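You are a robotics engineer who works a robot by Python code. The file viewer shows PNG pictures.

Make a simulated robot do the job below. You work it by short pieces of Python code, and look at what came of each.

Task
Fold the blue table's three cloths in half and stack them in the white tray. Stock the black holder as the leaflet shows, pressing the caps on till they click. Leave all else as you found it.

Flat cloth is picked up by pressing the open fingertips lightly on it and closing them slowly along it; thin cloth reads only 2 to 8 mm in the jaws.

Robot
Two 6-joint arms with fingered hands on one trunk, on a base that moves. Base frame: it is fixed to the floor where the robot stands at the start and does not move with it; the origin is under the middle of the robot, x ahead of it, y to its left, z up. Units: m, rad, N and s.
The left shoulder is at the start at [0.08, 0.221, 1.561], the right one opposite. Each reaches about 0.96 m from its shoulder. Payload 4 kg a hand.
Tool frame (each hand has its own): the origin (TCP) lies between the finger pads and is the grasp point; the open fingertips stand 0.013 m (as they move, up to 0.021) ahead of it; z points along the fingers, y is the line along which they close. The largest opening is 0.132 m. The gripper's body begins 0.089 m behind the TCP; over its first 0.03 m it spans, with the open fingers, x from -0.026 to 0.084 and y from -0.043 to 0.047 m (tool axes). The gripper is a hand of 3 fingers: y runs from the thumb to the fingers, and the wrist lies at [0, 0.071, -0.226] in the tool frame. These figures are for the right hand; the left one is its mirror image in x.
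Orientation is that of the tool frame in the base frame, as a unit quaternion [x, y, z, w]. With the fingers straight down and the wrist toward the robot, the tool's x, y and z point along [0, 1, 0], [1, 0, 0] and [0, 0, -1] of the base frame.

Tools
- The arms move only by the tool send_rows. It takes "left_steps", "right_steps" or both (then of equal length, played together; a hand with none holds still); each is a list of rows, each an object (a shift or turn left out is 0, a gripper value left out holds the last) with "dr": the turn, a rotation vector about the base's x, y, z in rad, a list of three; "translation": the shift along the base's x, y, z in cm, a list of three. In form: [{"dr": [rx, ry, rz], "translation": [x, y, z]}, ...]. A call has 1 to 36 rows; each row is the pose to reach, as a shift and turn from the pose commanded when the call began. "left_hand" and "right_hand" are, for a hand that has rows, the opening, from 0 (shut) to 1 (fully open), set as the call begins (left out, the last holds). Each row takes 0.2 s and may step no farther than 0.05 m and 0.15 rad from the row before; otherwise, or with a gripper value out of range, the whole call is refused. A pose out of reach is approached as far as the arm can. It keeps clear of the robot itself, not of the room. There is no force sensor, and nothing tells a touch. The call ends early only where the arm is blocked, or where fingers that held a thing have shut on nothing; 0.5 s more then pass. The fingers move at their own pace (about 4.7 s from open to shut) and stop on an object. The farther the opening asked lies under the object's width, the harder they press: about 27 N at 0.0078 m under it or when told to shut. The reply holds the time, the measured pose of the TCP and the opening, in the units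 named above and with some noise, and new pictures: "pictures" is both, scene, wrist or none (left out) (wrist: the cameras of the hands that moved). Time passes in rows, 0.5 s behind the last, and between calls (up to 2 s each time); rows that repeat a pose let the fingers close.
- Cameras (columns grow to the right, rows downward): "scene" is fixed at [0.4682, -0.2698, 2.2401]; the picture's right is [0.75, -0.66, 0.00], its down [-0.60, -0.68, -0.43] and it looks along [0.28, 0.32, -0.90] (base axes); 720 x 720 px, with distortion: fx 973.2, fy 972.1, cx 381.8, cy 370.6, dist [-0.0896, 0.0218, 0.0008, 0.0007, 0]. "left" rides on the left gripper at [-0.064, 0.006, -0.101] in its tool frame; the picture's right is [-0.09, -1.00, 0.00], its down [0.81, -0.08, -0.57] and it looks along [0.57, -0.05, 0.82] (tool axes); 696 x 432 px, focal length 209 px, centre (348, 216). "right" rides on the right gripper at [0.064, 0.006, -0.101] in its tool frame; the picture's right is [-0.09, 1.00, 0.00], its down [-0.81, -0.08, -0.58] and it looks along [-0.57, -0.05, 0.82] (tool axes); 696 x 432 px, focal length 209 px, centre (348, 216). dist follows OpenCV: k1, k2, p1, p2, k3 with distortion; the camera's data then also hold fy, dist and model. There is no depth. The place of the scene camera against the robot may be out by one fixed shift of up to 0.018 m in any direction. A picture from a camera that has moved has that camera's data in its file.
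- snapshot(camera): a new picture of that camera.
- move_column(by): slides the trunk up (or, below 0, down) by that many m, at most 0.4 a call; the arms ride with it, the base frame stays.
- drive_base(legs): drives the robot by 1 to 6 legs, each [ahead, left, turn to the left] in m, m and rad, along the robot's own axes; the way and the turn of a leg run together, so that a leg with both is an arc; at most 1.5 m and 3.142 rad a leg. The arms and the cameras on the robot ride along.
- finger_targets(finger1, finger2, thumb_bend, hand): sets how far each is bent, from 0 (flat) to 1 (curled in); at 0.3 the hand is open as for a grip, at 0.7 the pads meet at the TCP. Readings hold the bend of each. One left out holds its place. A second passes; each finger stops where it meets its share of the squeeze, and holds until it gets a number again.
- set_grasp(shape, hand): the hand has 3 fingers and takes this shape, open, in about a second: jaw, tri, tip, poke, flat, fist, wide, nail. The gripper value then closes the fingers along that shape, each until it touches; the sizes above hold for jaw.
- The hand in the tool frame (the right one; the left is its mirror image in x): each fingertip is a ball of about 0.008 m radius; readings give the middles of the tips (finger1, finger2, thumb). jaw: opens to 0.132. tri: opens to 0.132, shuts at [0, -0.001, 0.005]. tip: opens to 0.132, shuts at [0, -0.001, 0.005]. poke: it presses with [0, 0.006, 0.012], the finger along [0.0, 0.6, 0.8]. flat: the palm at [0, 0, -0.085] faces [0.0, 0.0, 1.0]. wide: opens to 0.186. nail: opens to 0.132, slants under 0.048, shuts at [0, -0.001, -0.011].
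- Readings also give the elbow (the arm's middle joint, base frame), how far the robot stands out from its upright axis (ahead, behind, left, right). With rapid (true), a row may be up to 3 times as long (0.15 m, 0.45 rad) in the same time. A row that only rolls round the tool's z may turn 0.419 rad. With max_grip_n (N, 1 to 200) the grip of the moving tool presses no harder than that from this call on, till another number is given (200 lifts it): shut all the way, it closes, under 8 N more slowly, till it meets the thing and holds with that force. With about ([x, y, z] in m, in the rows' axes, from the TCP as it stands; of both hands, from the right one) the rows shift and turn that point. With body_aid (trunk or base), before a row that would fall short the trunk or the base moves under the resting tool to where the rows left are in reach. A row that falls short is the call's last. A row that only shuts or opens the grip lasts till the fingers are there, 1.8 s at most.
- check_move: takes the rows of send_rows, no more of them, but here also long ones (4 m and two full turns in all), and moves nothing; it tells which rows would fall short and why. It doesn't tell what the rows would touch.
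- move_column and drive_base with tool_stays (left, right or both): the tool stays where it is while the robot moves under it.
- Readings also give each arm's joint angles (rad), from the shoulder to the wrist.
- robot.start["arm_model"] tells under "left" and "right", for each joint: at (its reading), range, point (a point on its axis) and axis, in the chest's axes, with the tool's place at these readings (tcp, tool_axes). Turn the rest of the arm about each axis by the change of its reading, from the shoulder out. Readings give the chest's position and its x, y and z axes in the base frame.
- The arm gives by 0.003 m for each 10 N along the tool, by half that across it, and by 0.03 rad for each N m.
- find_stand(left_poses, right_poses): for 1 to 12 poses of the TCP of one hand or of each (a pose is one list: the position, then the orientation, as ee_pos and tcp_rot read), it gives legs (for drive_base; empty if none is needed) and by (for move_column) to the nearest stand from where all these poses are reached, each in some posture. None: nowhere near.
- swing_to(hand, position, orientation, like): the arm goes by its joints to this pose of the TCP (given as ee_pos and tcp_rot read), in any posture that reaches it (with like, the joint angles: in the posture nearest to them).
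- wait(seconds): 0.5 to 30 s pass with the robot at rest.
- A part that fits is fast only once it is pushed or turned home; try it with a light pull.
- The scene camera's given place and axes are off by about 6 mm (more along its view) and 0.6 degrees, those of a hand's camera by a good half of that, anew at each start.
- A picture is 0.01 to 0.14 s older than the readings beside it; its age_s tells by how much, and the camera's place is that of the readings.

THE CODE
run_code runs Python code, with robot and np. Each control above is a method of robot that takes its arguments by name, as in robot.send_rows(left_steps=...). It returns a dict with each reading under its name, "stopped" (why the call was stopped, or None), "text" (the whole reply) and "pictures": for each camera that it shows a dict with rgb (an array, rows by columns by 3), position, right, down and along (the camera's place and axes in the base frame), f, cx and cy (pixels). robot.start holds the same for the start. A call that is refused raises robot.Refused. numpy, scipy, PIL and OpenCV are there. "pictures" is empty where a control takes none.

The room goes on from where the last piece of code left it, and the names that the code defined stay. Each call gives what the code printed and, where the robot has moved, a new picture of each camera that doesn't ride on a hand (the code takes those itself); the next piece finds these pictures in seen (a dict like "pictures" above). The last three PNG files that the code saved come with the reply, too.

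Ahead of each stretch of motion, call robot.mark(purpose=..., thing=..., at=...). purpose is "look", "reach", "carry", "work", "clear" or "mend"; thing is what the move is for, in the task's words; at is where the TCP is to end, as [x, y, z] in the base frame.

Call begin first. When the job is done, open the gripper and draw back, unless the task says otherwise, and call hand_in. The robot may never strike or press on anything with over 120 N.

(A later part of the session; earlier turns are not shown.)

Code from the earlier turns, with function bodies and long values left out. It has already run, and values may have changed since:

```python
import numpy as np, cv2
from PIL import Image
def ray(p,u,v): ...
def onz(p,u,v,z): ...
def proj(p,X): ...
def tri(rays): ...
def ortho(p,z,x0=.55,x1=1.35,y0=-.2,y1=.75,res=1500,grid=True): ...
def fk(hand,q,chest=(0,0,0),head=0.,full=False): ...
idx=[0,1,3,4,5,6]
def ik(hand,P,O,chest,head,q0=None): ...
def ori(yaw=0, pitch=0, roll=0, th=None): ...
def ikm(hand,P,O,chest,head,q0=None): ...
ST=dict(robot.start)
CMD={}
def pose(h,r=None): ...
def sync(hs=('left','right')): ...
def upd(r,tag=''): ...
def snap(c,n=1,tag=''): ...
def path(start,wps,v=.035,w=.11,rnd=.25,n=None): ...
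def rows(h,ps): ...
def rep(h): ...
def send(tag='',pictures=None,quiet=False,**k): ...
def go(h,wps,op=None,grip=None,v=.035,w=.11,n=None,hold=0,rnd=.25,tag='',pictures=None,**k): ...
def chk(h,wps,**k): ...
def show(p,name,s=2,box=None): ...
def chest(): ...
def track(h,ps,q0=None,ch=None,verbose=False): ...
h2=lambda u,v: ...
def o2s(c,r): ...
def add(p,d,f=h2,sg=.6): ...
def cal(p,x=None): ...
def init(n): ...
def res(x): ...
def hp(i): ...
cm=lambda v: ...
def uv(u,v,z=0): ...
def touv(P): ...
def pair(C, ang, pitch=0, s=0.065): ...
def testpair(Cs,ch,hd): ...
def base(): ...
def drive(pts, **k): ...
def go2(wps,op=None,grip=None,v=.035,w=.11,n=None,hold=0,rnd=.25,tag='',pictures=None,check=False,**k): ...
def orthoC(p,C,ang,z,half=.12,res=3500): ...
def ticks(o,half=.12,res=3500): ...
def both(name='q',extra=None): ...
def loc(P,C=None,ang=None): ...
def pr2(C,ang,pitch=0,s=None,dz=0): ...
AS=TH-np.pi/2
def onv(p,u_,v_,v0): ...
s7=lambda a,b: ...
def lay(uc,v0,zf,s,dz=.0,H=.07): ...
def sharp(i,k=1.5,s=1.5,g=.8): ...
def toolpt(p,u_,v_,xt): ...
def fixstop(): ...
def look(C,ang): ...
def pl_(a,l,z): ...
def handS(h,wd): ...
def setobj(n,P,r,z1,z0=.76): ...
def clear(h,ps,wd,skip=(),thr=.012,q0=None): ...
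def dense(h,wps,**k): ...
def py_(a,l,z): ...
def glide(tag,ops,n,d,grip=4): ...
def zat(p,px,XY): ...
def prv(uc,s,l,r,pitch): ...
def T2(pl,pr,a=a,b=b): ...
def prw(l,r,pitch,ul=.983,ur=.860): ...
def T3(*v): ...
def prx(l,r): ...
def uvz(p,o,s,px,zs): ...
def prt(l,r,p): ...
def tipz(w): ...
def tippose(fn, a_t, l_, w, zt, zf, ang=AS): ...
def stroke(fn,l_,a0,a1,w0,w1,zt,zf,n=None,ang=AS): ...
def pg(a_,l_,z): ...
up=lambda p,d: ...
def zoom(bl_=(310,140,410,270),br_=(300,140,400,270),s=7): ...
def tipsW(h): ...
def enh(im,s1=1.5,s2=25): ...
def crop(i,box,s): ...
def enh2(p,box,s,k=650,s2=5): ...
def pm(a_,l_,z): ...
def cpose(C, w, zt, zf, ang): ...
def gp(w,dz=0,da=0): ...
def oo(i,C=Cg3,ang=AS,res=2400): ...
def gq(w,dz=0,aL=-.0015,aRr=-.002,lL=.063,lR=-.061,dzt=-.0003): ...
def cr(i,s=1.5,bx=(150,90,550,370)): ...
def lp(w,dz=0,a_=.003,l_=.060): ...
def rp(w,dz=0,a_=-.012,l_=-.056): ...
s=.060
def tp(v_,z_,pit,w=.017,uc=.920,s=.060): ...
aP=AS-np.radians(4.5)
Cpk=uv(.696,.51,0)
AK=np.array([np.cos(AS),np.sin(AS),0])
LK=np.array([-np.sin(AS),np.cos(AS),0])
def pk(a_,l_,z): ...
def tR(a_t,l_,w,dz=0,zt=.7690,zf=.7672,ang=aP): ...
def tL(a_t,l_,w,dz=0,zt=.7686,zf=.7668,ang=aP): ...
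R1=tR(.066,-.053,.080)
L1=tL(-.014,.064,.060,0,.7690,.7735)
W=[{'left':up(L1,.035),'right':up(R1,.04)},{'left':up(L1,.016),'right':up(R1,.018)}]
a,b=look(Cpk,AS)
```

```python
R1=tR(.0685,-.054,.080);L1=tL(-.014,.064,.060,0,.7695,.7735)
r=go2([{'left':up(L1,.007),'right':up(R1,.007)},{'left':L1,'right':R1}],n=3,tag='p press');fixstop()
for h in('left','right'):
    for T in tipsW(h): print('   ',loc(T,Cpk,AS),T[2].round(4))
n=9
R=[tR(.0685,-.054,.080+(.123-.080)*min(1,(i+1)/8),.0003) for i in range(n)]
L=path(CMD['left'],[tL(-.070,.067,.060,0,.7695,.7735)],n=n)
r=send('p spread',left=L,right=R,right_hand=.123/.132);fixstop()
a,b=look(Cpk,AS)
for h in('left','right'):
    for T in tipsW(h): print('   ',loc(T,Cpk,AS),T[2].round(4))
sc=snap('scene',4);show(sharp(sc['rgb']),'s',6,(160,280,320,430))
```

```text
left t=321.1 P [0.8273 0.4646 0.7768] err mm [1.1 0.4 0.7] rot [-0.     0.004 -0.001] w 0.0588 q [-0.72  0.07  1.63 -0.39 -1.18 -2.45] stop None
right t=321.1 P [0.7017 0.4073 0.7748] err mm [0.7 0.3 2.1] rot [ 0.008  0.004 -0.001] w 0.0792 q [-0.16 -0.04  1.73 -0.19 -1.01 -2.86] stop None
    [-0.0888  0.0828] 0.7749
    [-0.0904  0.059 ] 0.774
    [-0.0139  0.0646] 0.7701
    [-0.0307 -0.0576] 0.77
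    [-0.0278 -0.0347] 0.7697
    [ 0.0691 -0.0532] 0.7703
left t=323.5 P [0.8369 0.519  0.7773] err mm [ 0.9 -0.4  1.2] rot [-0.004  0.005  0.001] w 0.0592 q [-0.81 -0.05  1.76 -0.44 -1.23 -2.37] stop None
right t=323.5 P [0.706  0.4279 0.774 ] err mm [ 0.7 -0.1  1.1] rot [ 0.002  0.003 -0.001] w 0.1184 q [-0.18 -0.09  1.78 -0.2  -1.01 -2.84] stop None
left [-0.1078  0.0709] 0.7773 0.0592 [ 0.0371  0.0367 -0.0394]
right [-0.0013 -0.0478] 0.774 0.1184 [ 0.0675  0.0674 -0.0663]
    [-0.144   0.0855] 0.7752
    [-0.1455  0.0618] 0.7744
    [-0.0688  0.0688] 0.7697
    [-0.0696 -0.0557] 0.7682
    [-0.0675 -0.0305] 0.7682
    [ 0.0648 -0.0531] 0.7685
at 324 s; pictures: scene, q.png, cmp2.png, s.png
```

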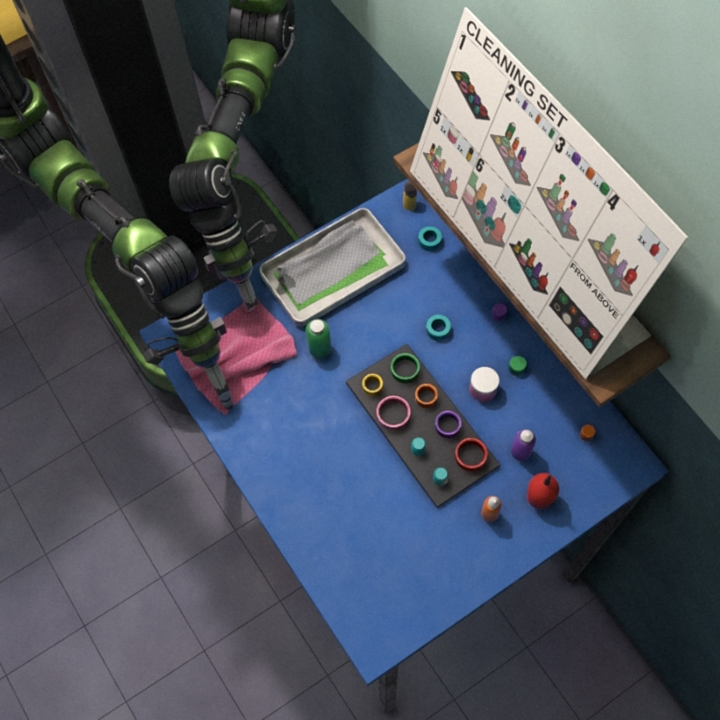

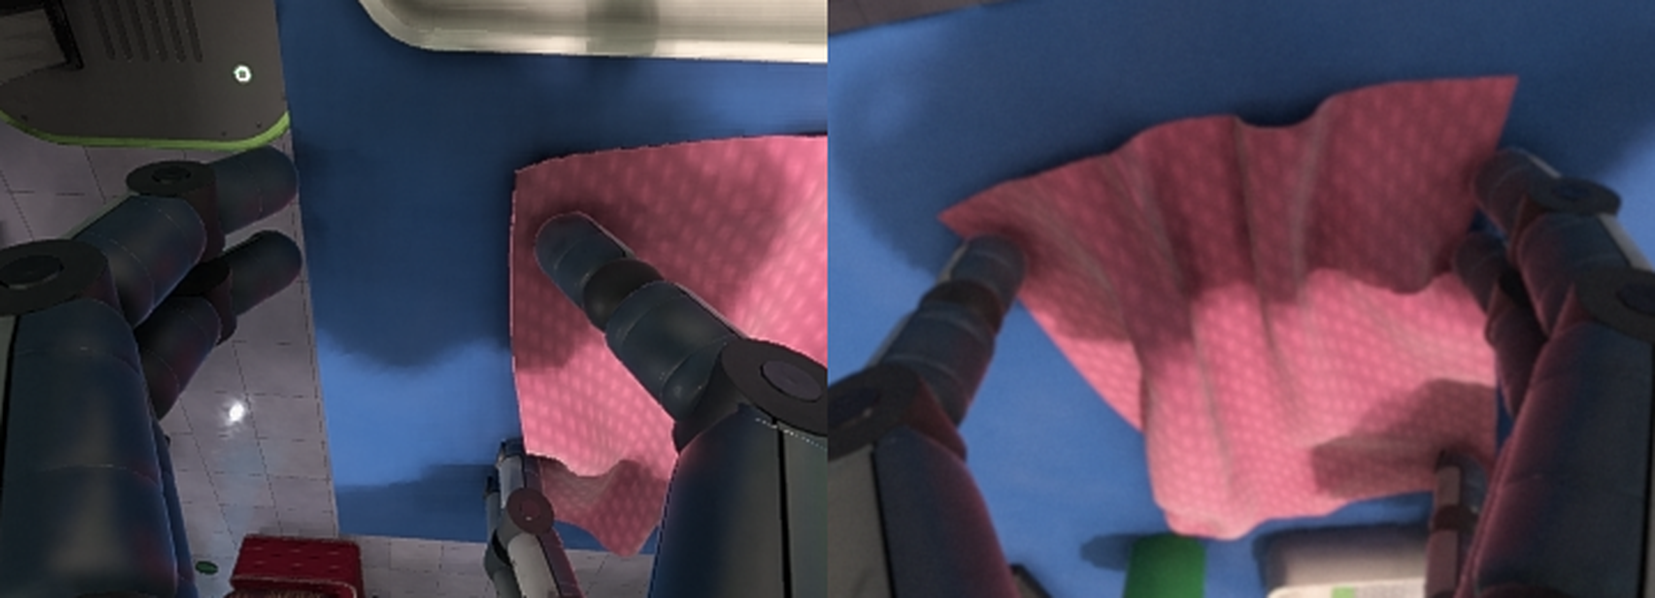

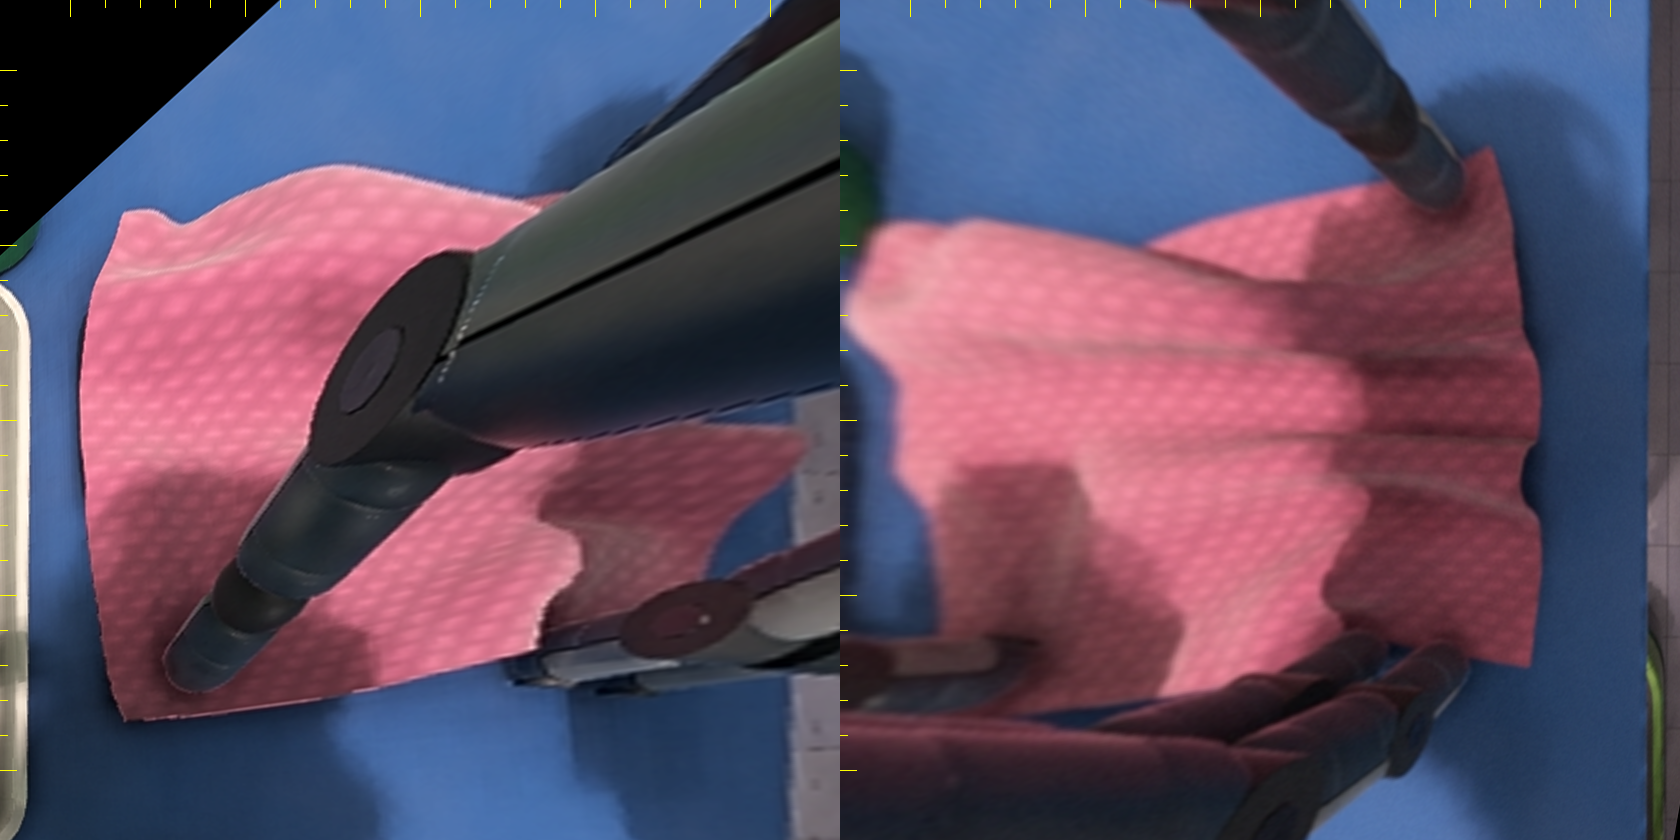

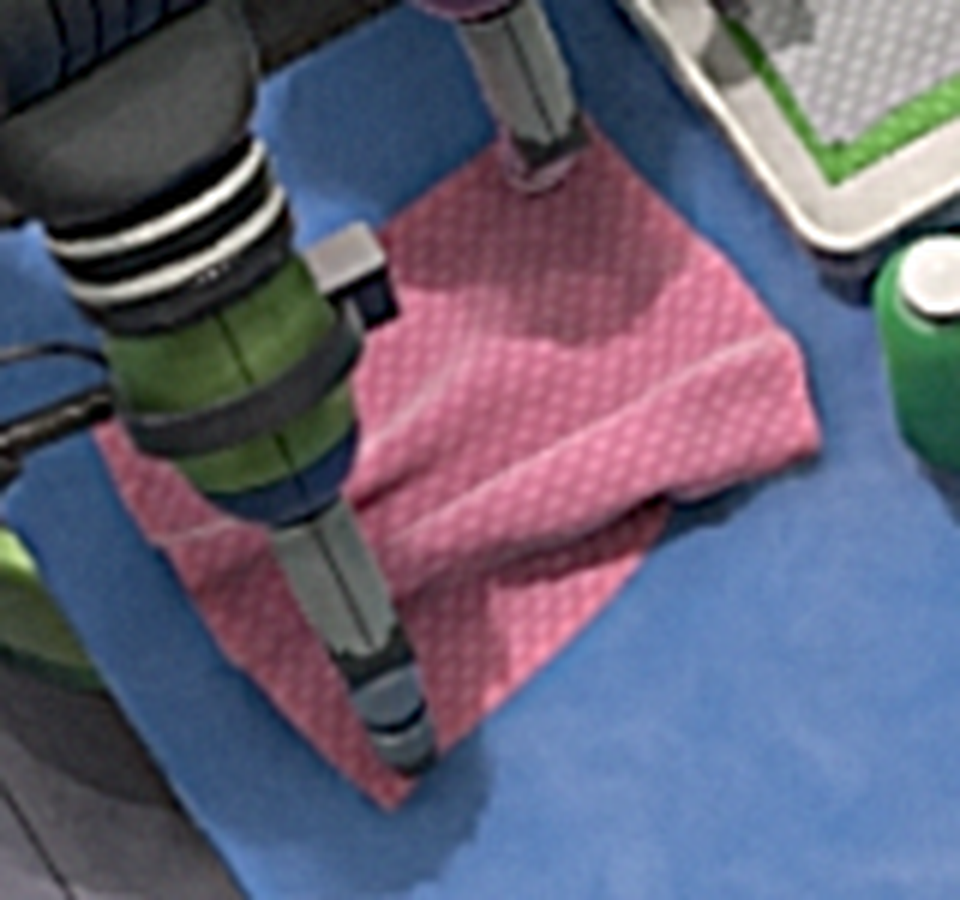

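```python
r=go('left',[tL(-.104,.062,.060,0,.7695,.7735)],n=6,tag='p spread2');fixstop()
a,b=look(Cpk,AS)
sc=snap('scene',4);show(sharp(sc['rgb']),'s',6,(160,280,320,430))
```

```text
left t=325.2 P [0.8361 0.5534 0.7765] err mm [ 0.9 -0.4  0.4] rot [-0.002  0.005  0.001] w 0.0596 q [-0.89 -0.1   1.81 -0.47 -1.27 -2.29] stop None
left [-0.1418  0.0659] 0.7765 0.0596 [ 0.0371  0.0367 -0.0398]
right [-0.0015 -0.0479] 0.7739 0.1188 [ 0.0687  0.0674 -0.0663]
at 325 s; pictures: scene, q.png, cmp2.png, s.png
```

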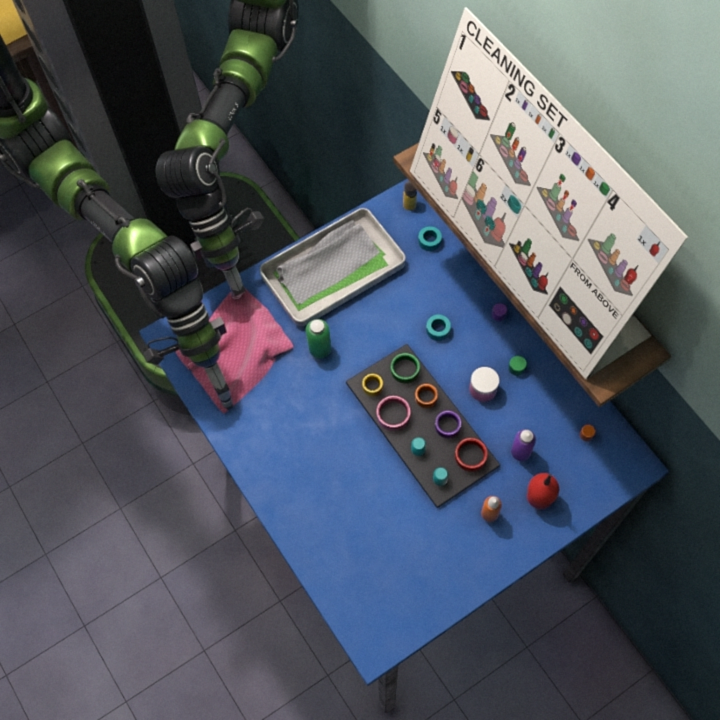

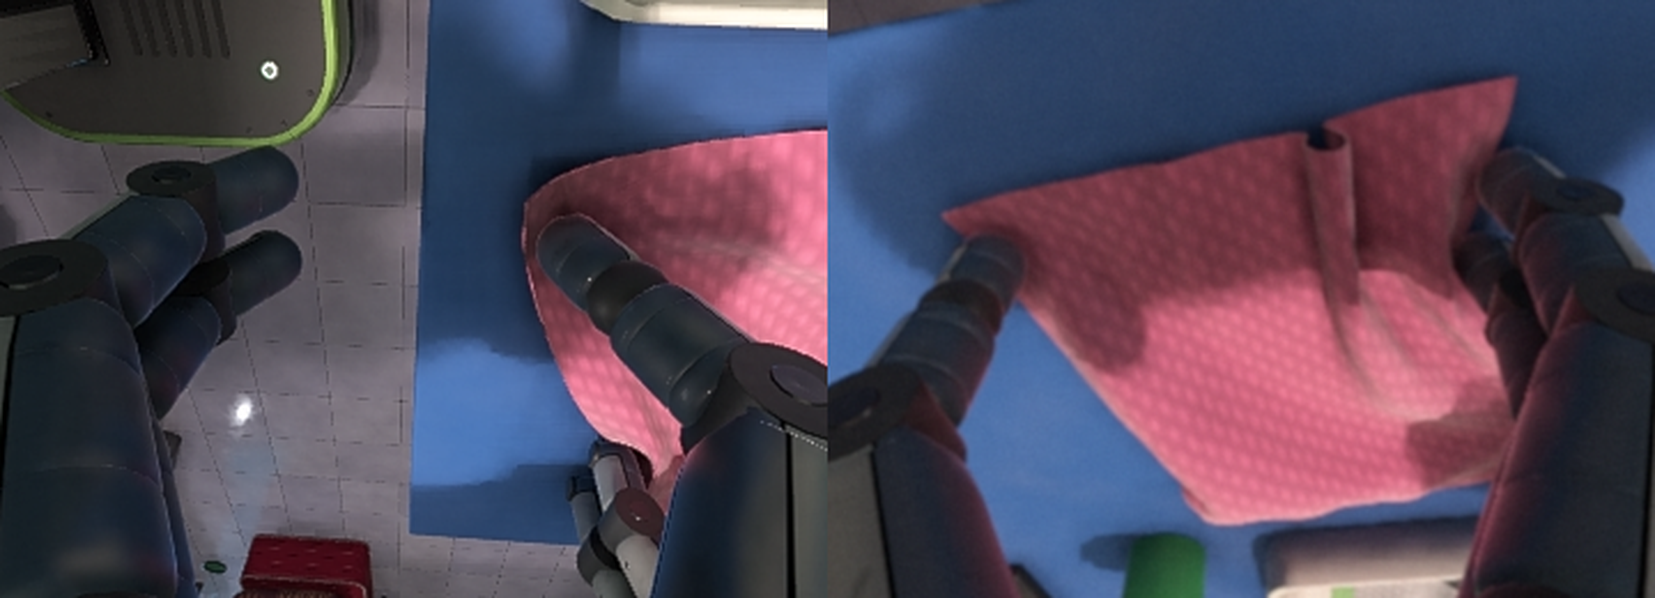

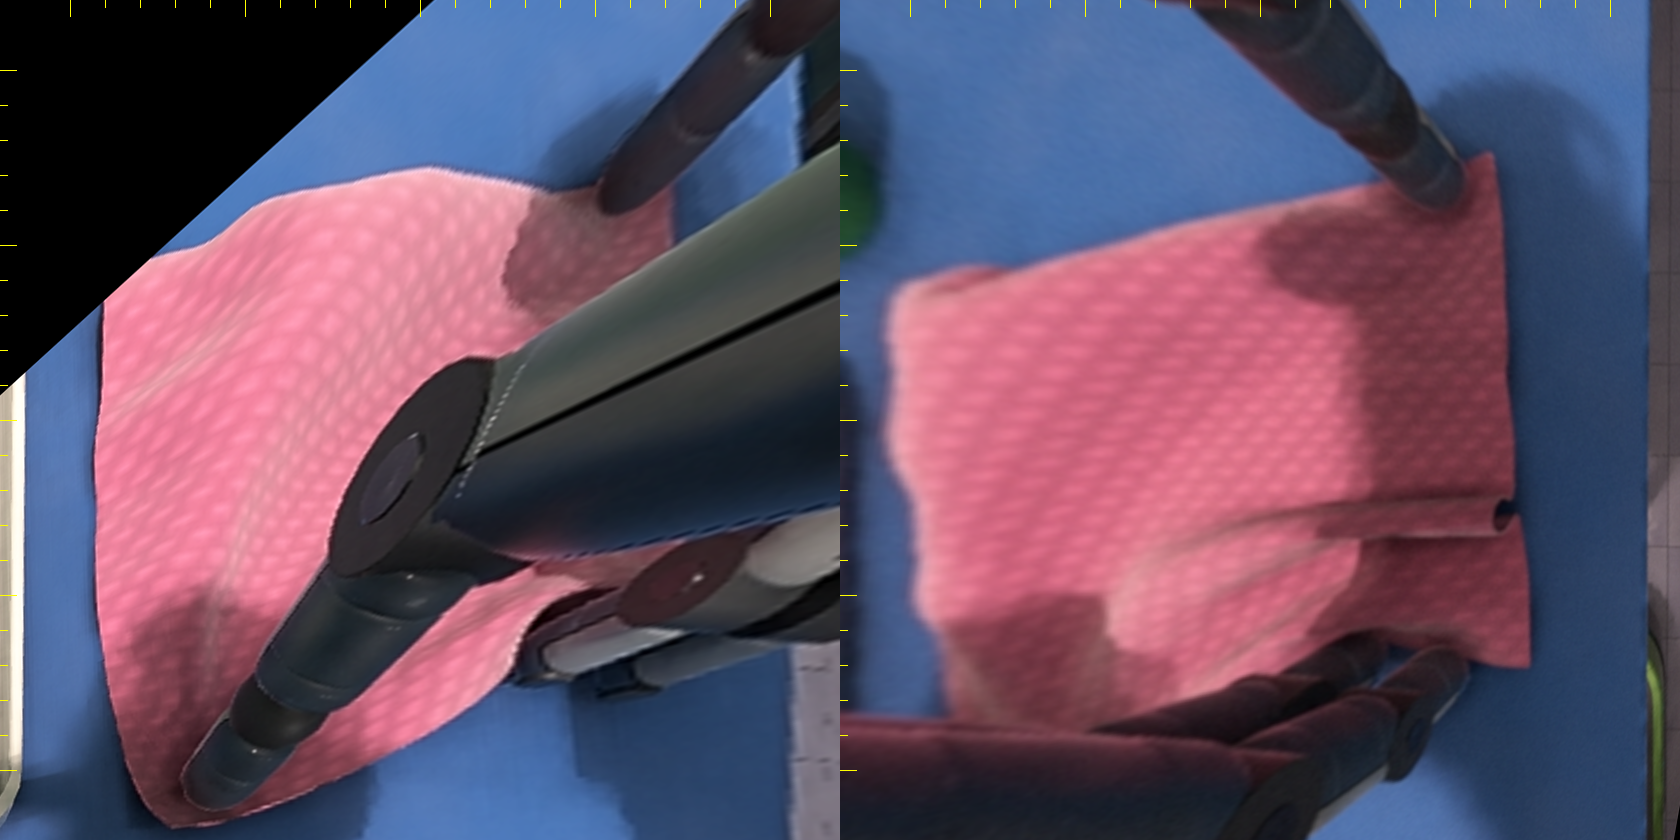

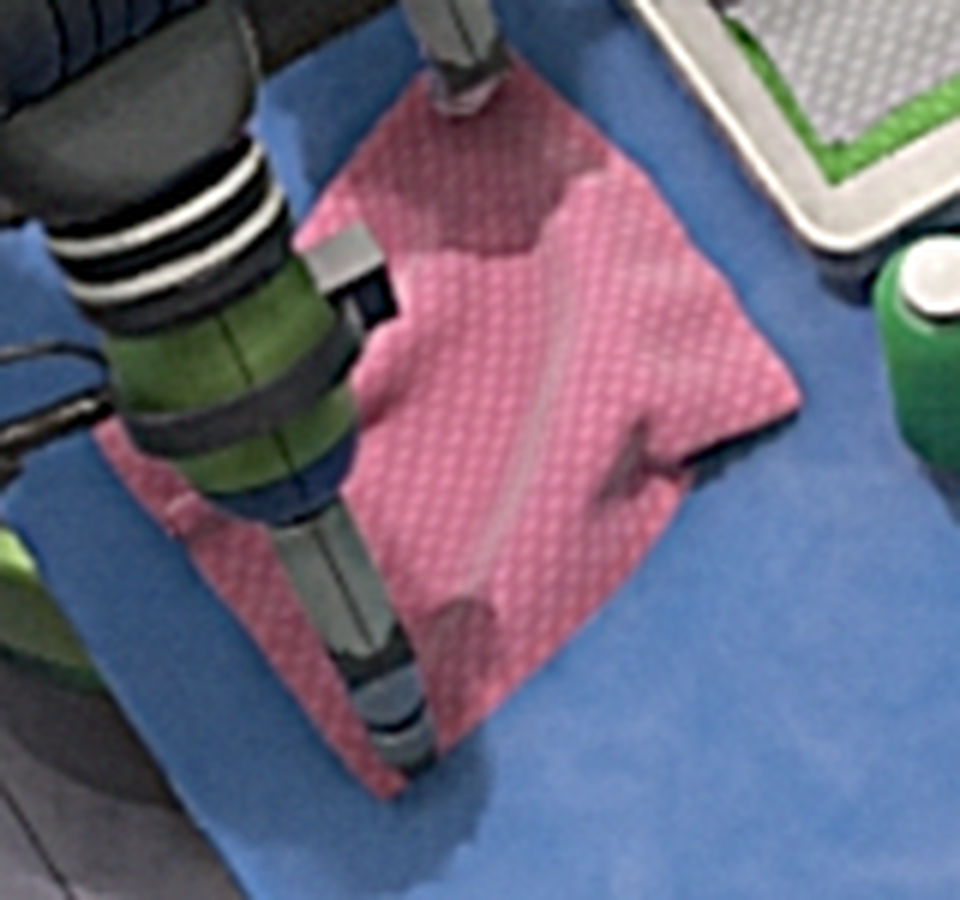

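```python
R2=tR(-.051,-.060,.066,0,.7697,.7740)
W=[up(CMD['right'],.03),up(tR(0,-.058,.09,0,.7697,.7740),.04),up(R2,.03),up(R2,.016)]
ps=path(CMD['right'],W,n=12);track('right',ps);clear('right',ps,.1)
robot.mark(purpose='mend',thing='pink cloth',at=[float(x) for x in R2[0]])
r=go('right',W[:1],n=3,tag='pr up');fixstop()
r=go('right',W[1:],n=10,op=.066/.132,tag='pr over');fixstop()
Cq=uv(.696,.535,0)
a,b=look(Cq,AS)
sc=snap('scene',8);show(sharp(sc['rgb']),'s',7,(170,285,310,425))
```

```text
right n 12 max err 0.0000 min margin 0.12 last q [-0.18 -0.28  2.02 -0.17 -1.12 -2.86] max dq 0.04
right clearance {'table': (0.001, 0, 24)}
right t=326.4 P [0.7064 0.429  0.8021] err mm [ 1.1  1.  -0.8] rot [ 0.     0.005 -0.001] w 0.1236 q [-0.18 -0.09  1.86 -0.19 -1.09 -2.86] stop None
right t=328.9 P [0.709  0.5199 0.7925] err mm [0.7 0.8 0.1] rot [ 0.001  0.006 -0.001] w 0.0656 q [-0.19 -0.29  2.03 -0.18 -1.13 -2.85] stop None
left [-0.1176  0.0657] 0.7769 0.0588 [ 0.0371  0.0367 -0.0392]
right [-0.068  -0.0561] 0.7925 0.0656 [ 0.041   0.0405 -0.0428]
at 329 s; pictures: scene, q.png, cmp2.png, s.png
```

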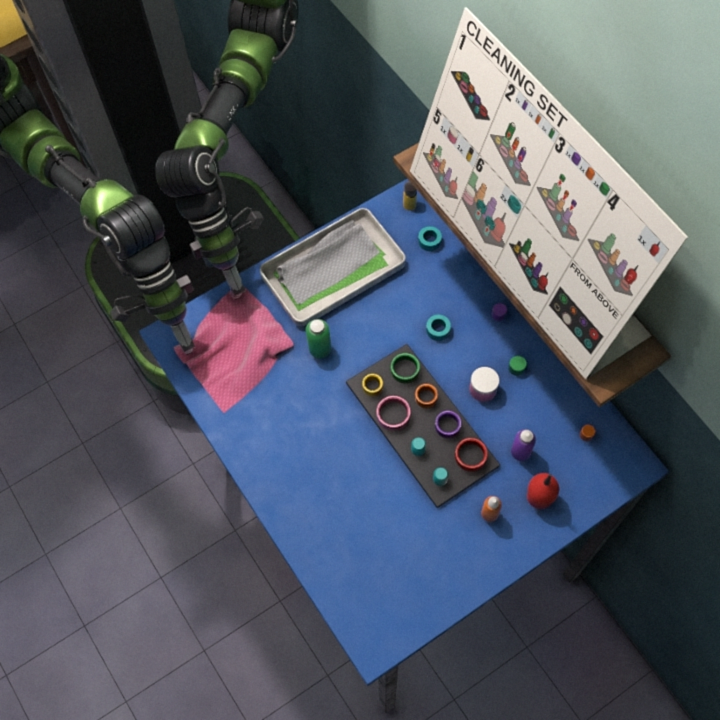

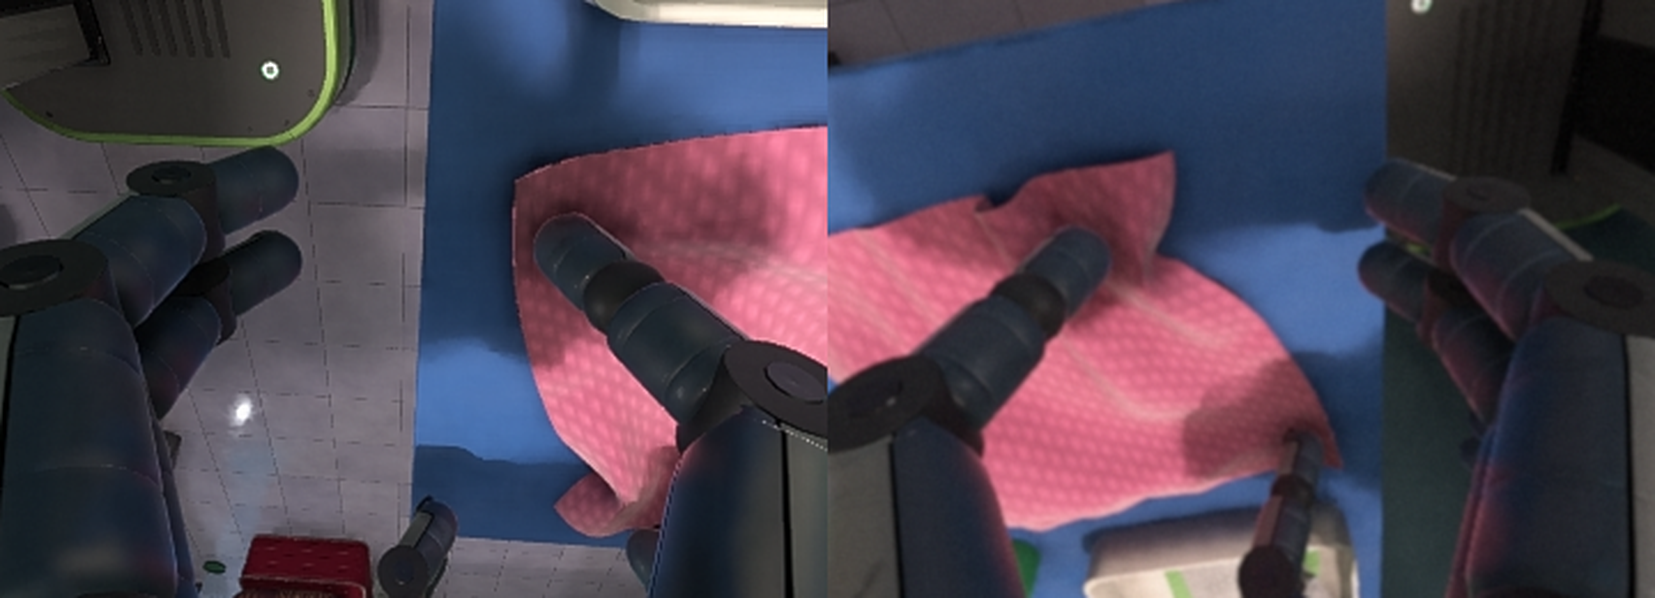

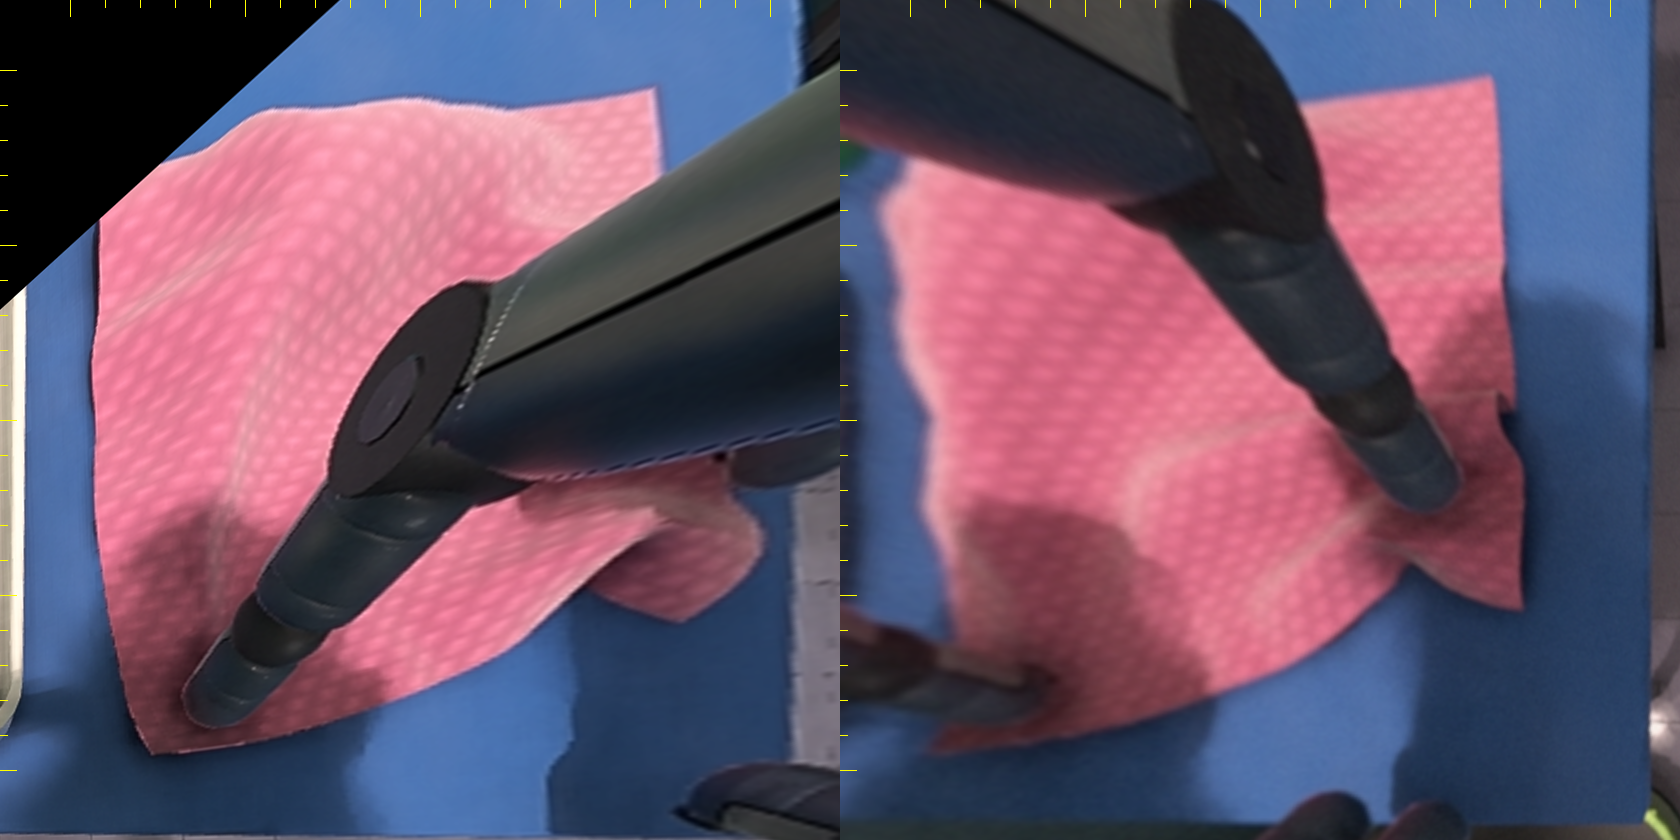

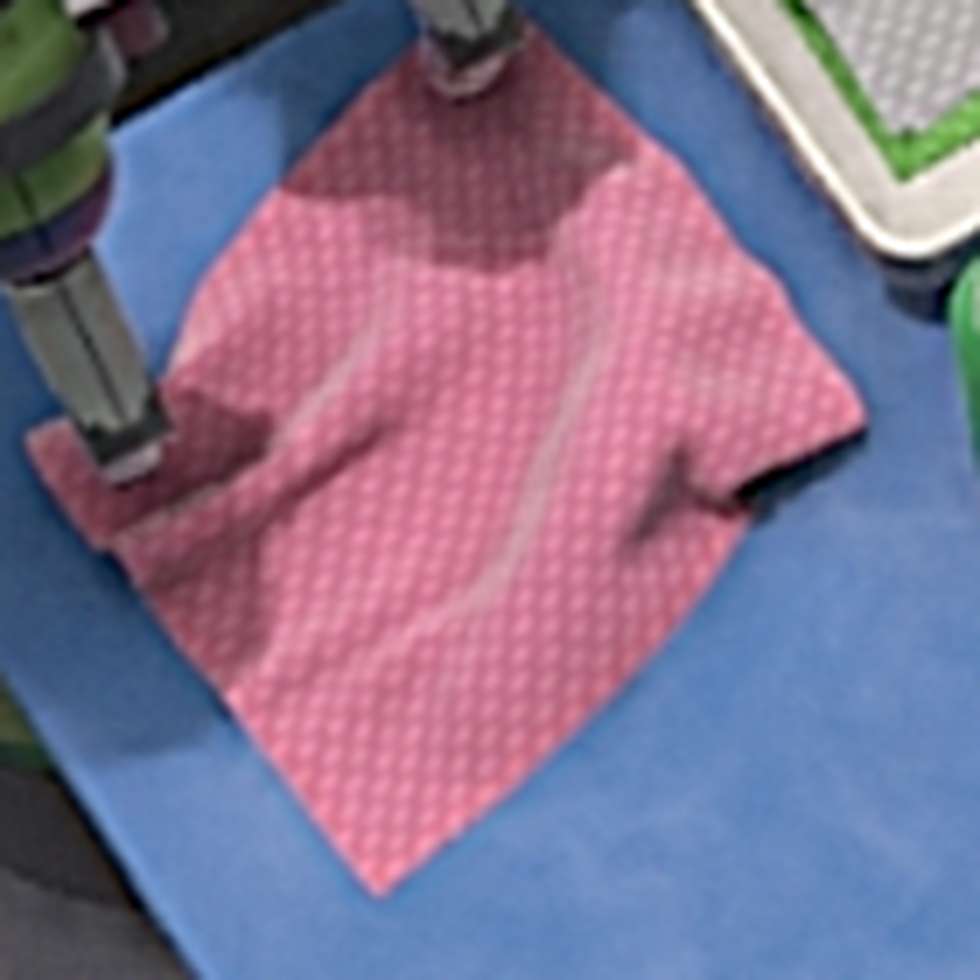

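```python
R2=tR(-.059,-.061,.066,0,.7695,.7738)
r=go('right',[up(R2,.008),R2],n=3,tag='pr press');fixstop()
r=go('right',[tR(-.084,-.078,.066,0,.7695,.7738)],n=6,tag='pr drag');fixstop()
a,b=look(Cq,AS)
sc=snap('scene',8);show(sharp(sc['rgb']),'s',7,(160,280,310,425))
```

```text
right t=329.9 P [0.7088 0.5275 0.7774] err mm [0.5 0.4 1.2] rot [ 0.001  0.006 -0.001] w 0.0656 q [-0.19 -0.31  2.   -0.19 -1.08 -2.83] stop None
right t=331.6 P [0.695  0.5549 0.7771] err mm [0.6 0.9 0.9] rot [-0.001  0.006  0.001] w 0.0664 q [-0.14 -0.39  2.06 -0.16 -1.04 -2.89] stop None
left [-0.1179  0.0659] 0.7767 0.0596 [ 0.0371  0.0367 -0.0401]
right [-0.101  -0.0743] 0.7771 0.0664 [ 0.041   0.0405 -0.0431]
at 332 s; pictures: scene, q.png, cmp2.png, s.png
```

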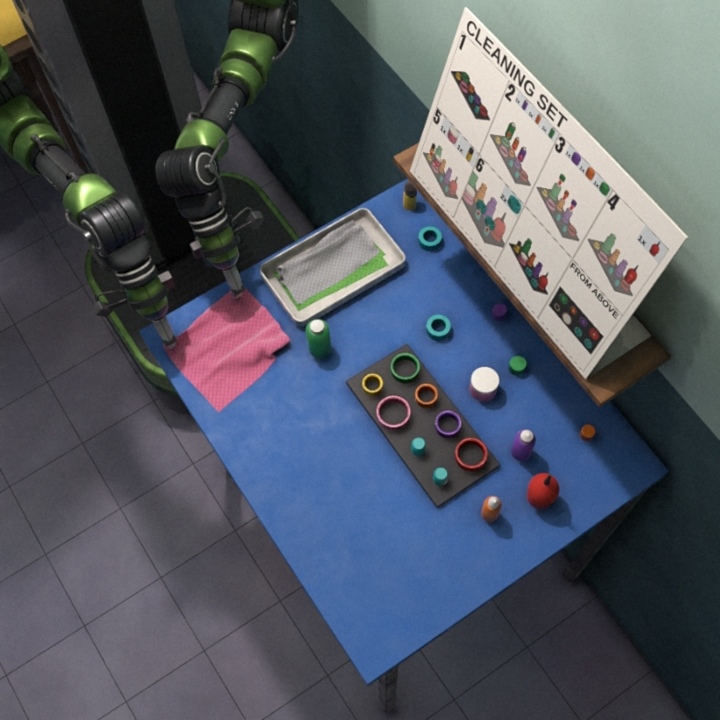

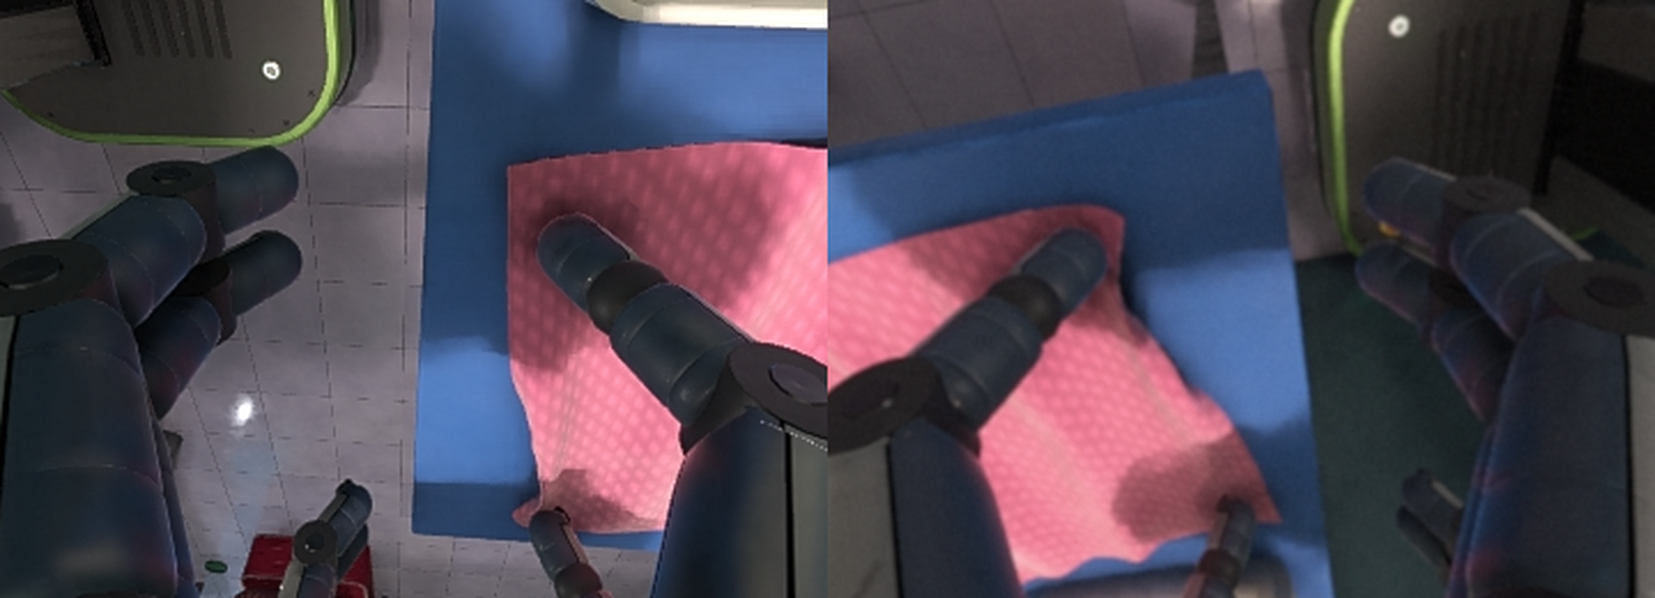

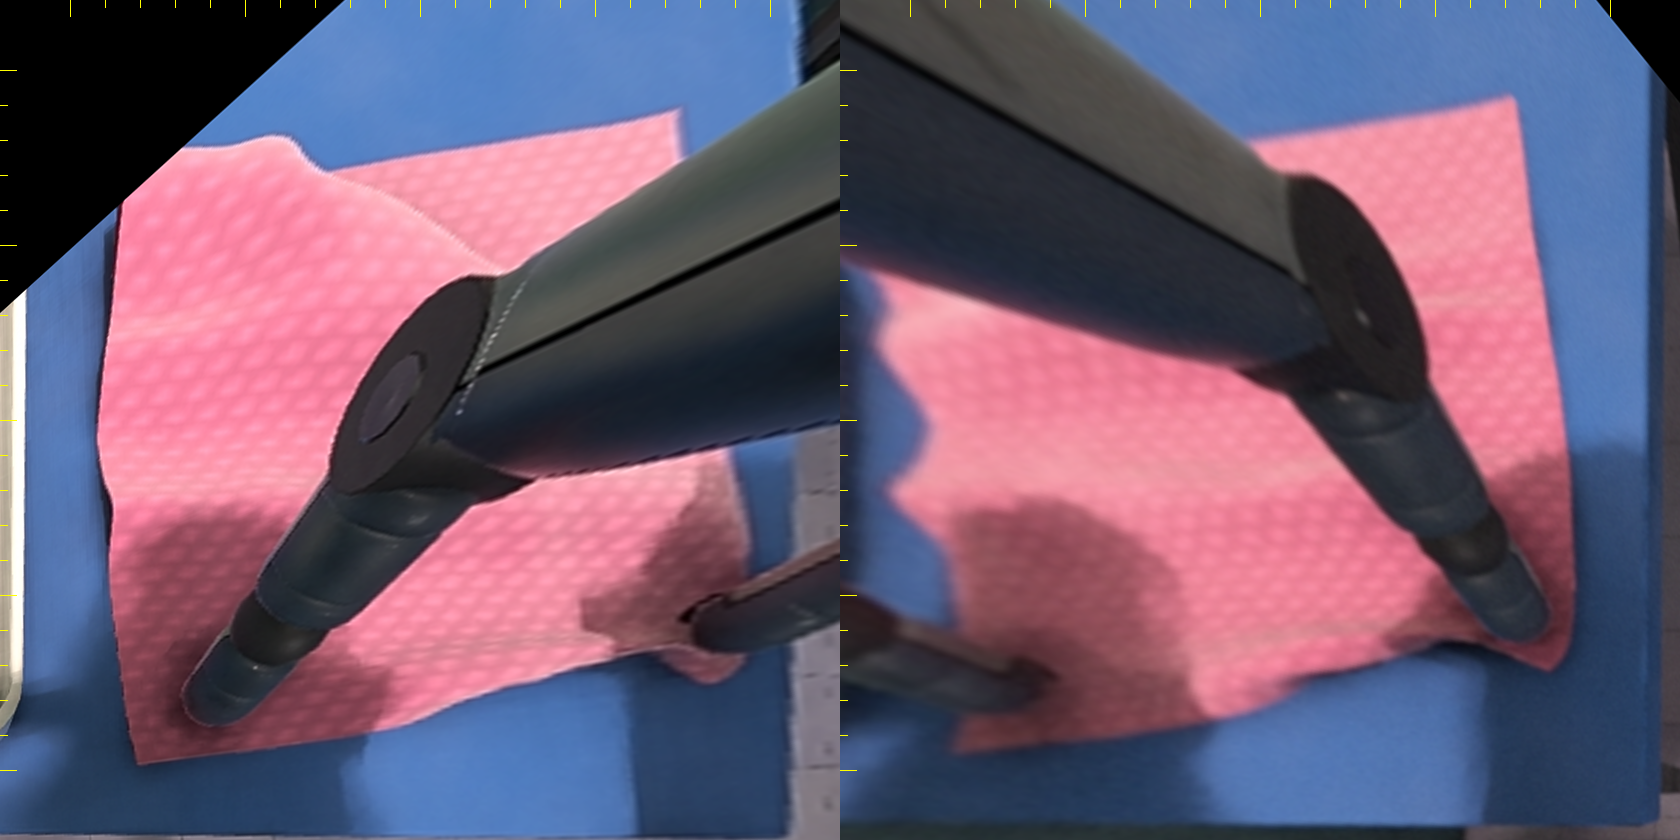

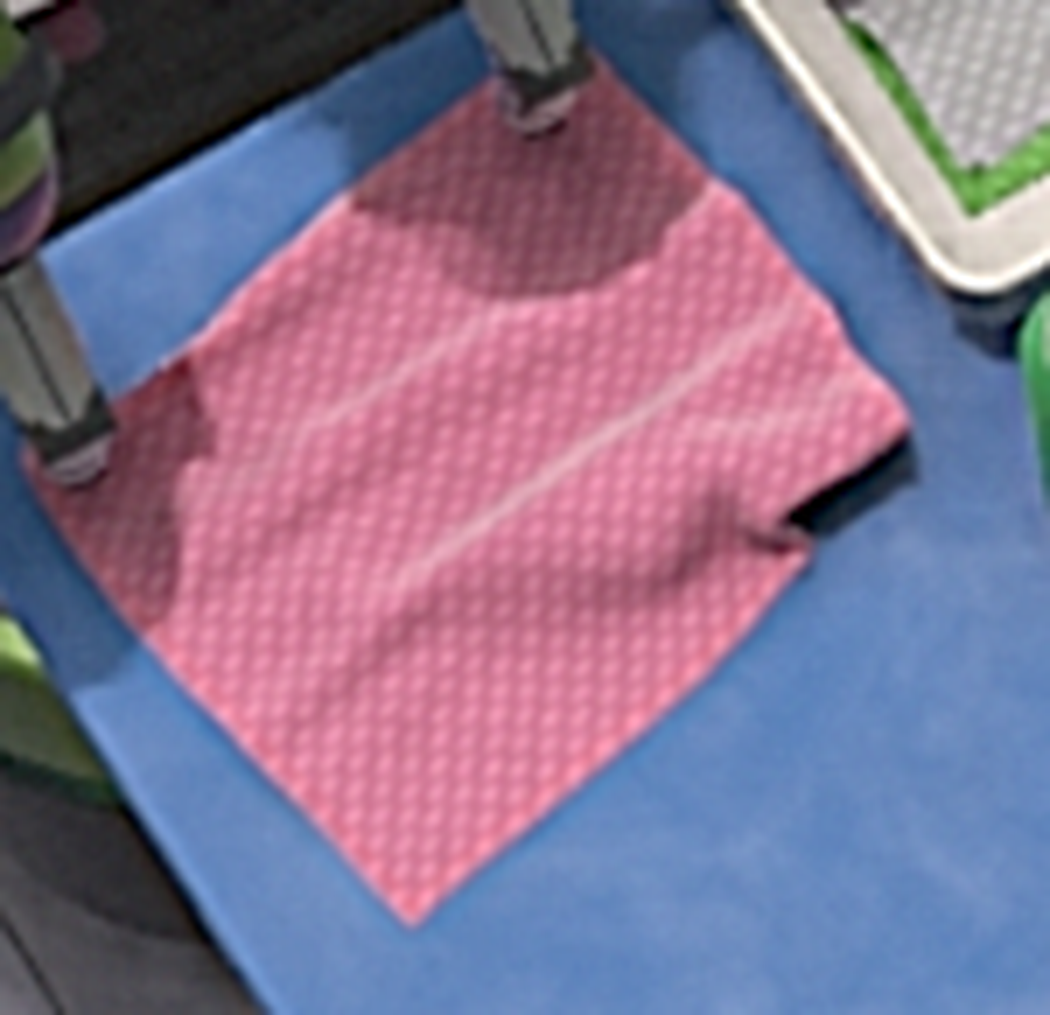

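```python
def pq(a_,l_,z): return np.array([Cq[0],Cq[1],z])+a_*AK+l_*LK
aQ=AS+np.radians(7)
W=[up(CMD['left'],.025),(pq(-.05,.062,.822),ori(180,-2,0,AS)),(pq(.035,.058,.822),ori(180,0,0,AS+.05))]
ps=path(CMD['left'],W,n=9);track('left',ps);clear('left',ps,.06)
robot.mark(purpose='mend',thing='pink cloth',at=[float(x) for x in W[-1][0]])
r=go('left',W,n=9,tag='pl over');fixstop()
a=snap('left',4);show(sharp(a['rgb'],1,1.2,.7),'z',4,(230,60,520,300))
sc=snap('scene',16);show(sharp(sc['rgb'],2,1.2,.6),'s',14,(245,320,310,380))
Image.fromarray(ticks(orthoC(cal(a),Cq,AS,.763))).save('cmp2.png')
```

```text
left n 9 max err 0.0000 min margin 0.61 last q [-0.67  0.22  1.56 -0.46 -1.25 -2.4 ] max dq 0.07
left clearance {'table': (0.0034, 0, 24)}
left t=334.0 P [0.8102 0.4045 0.8219] err mm [ 0.6  0.8 -0.1] rot [ 0.006 -0.    -0.003] w 0.0592 q [-0.68  0.2   1.58 -0.46 -1.26 -2.4 ] stop None
at 334 s; pictures: scene, z.png, s.png, cmp2.png
```

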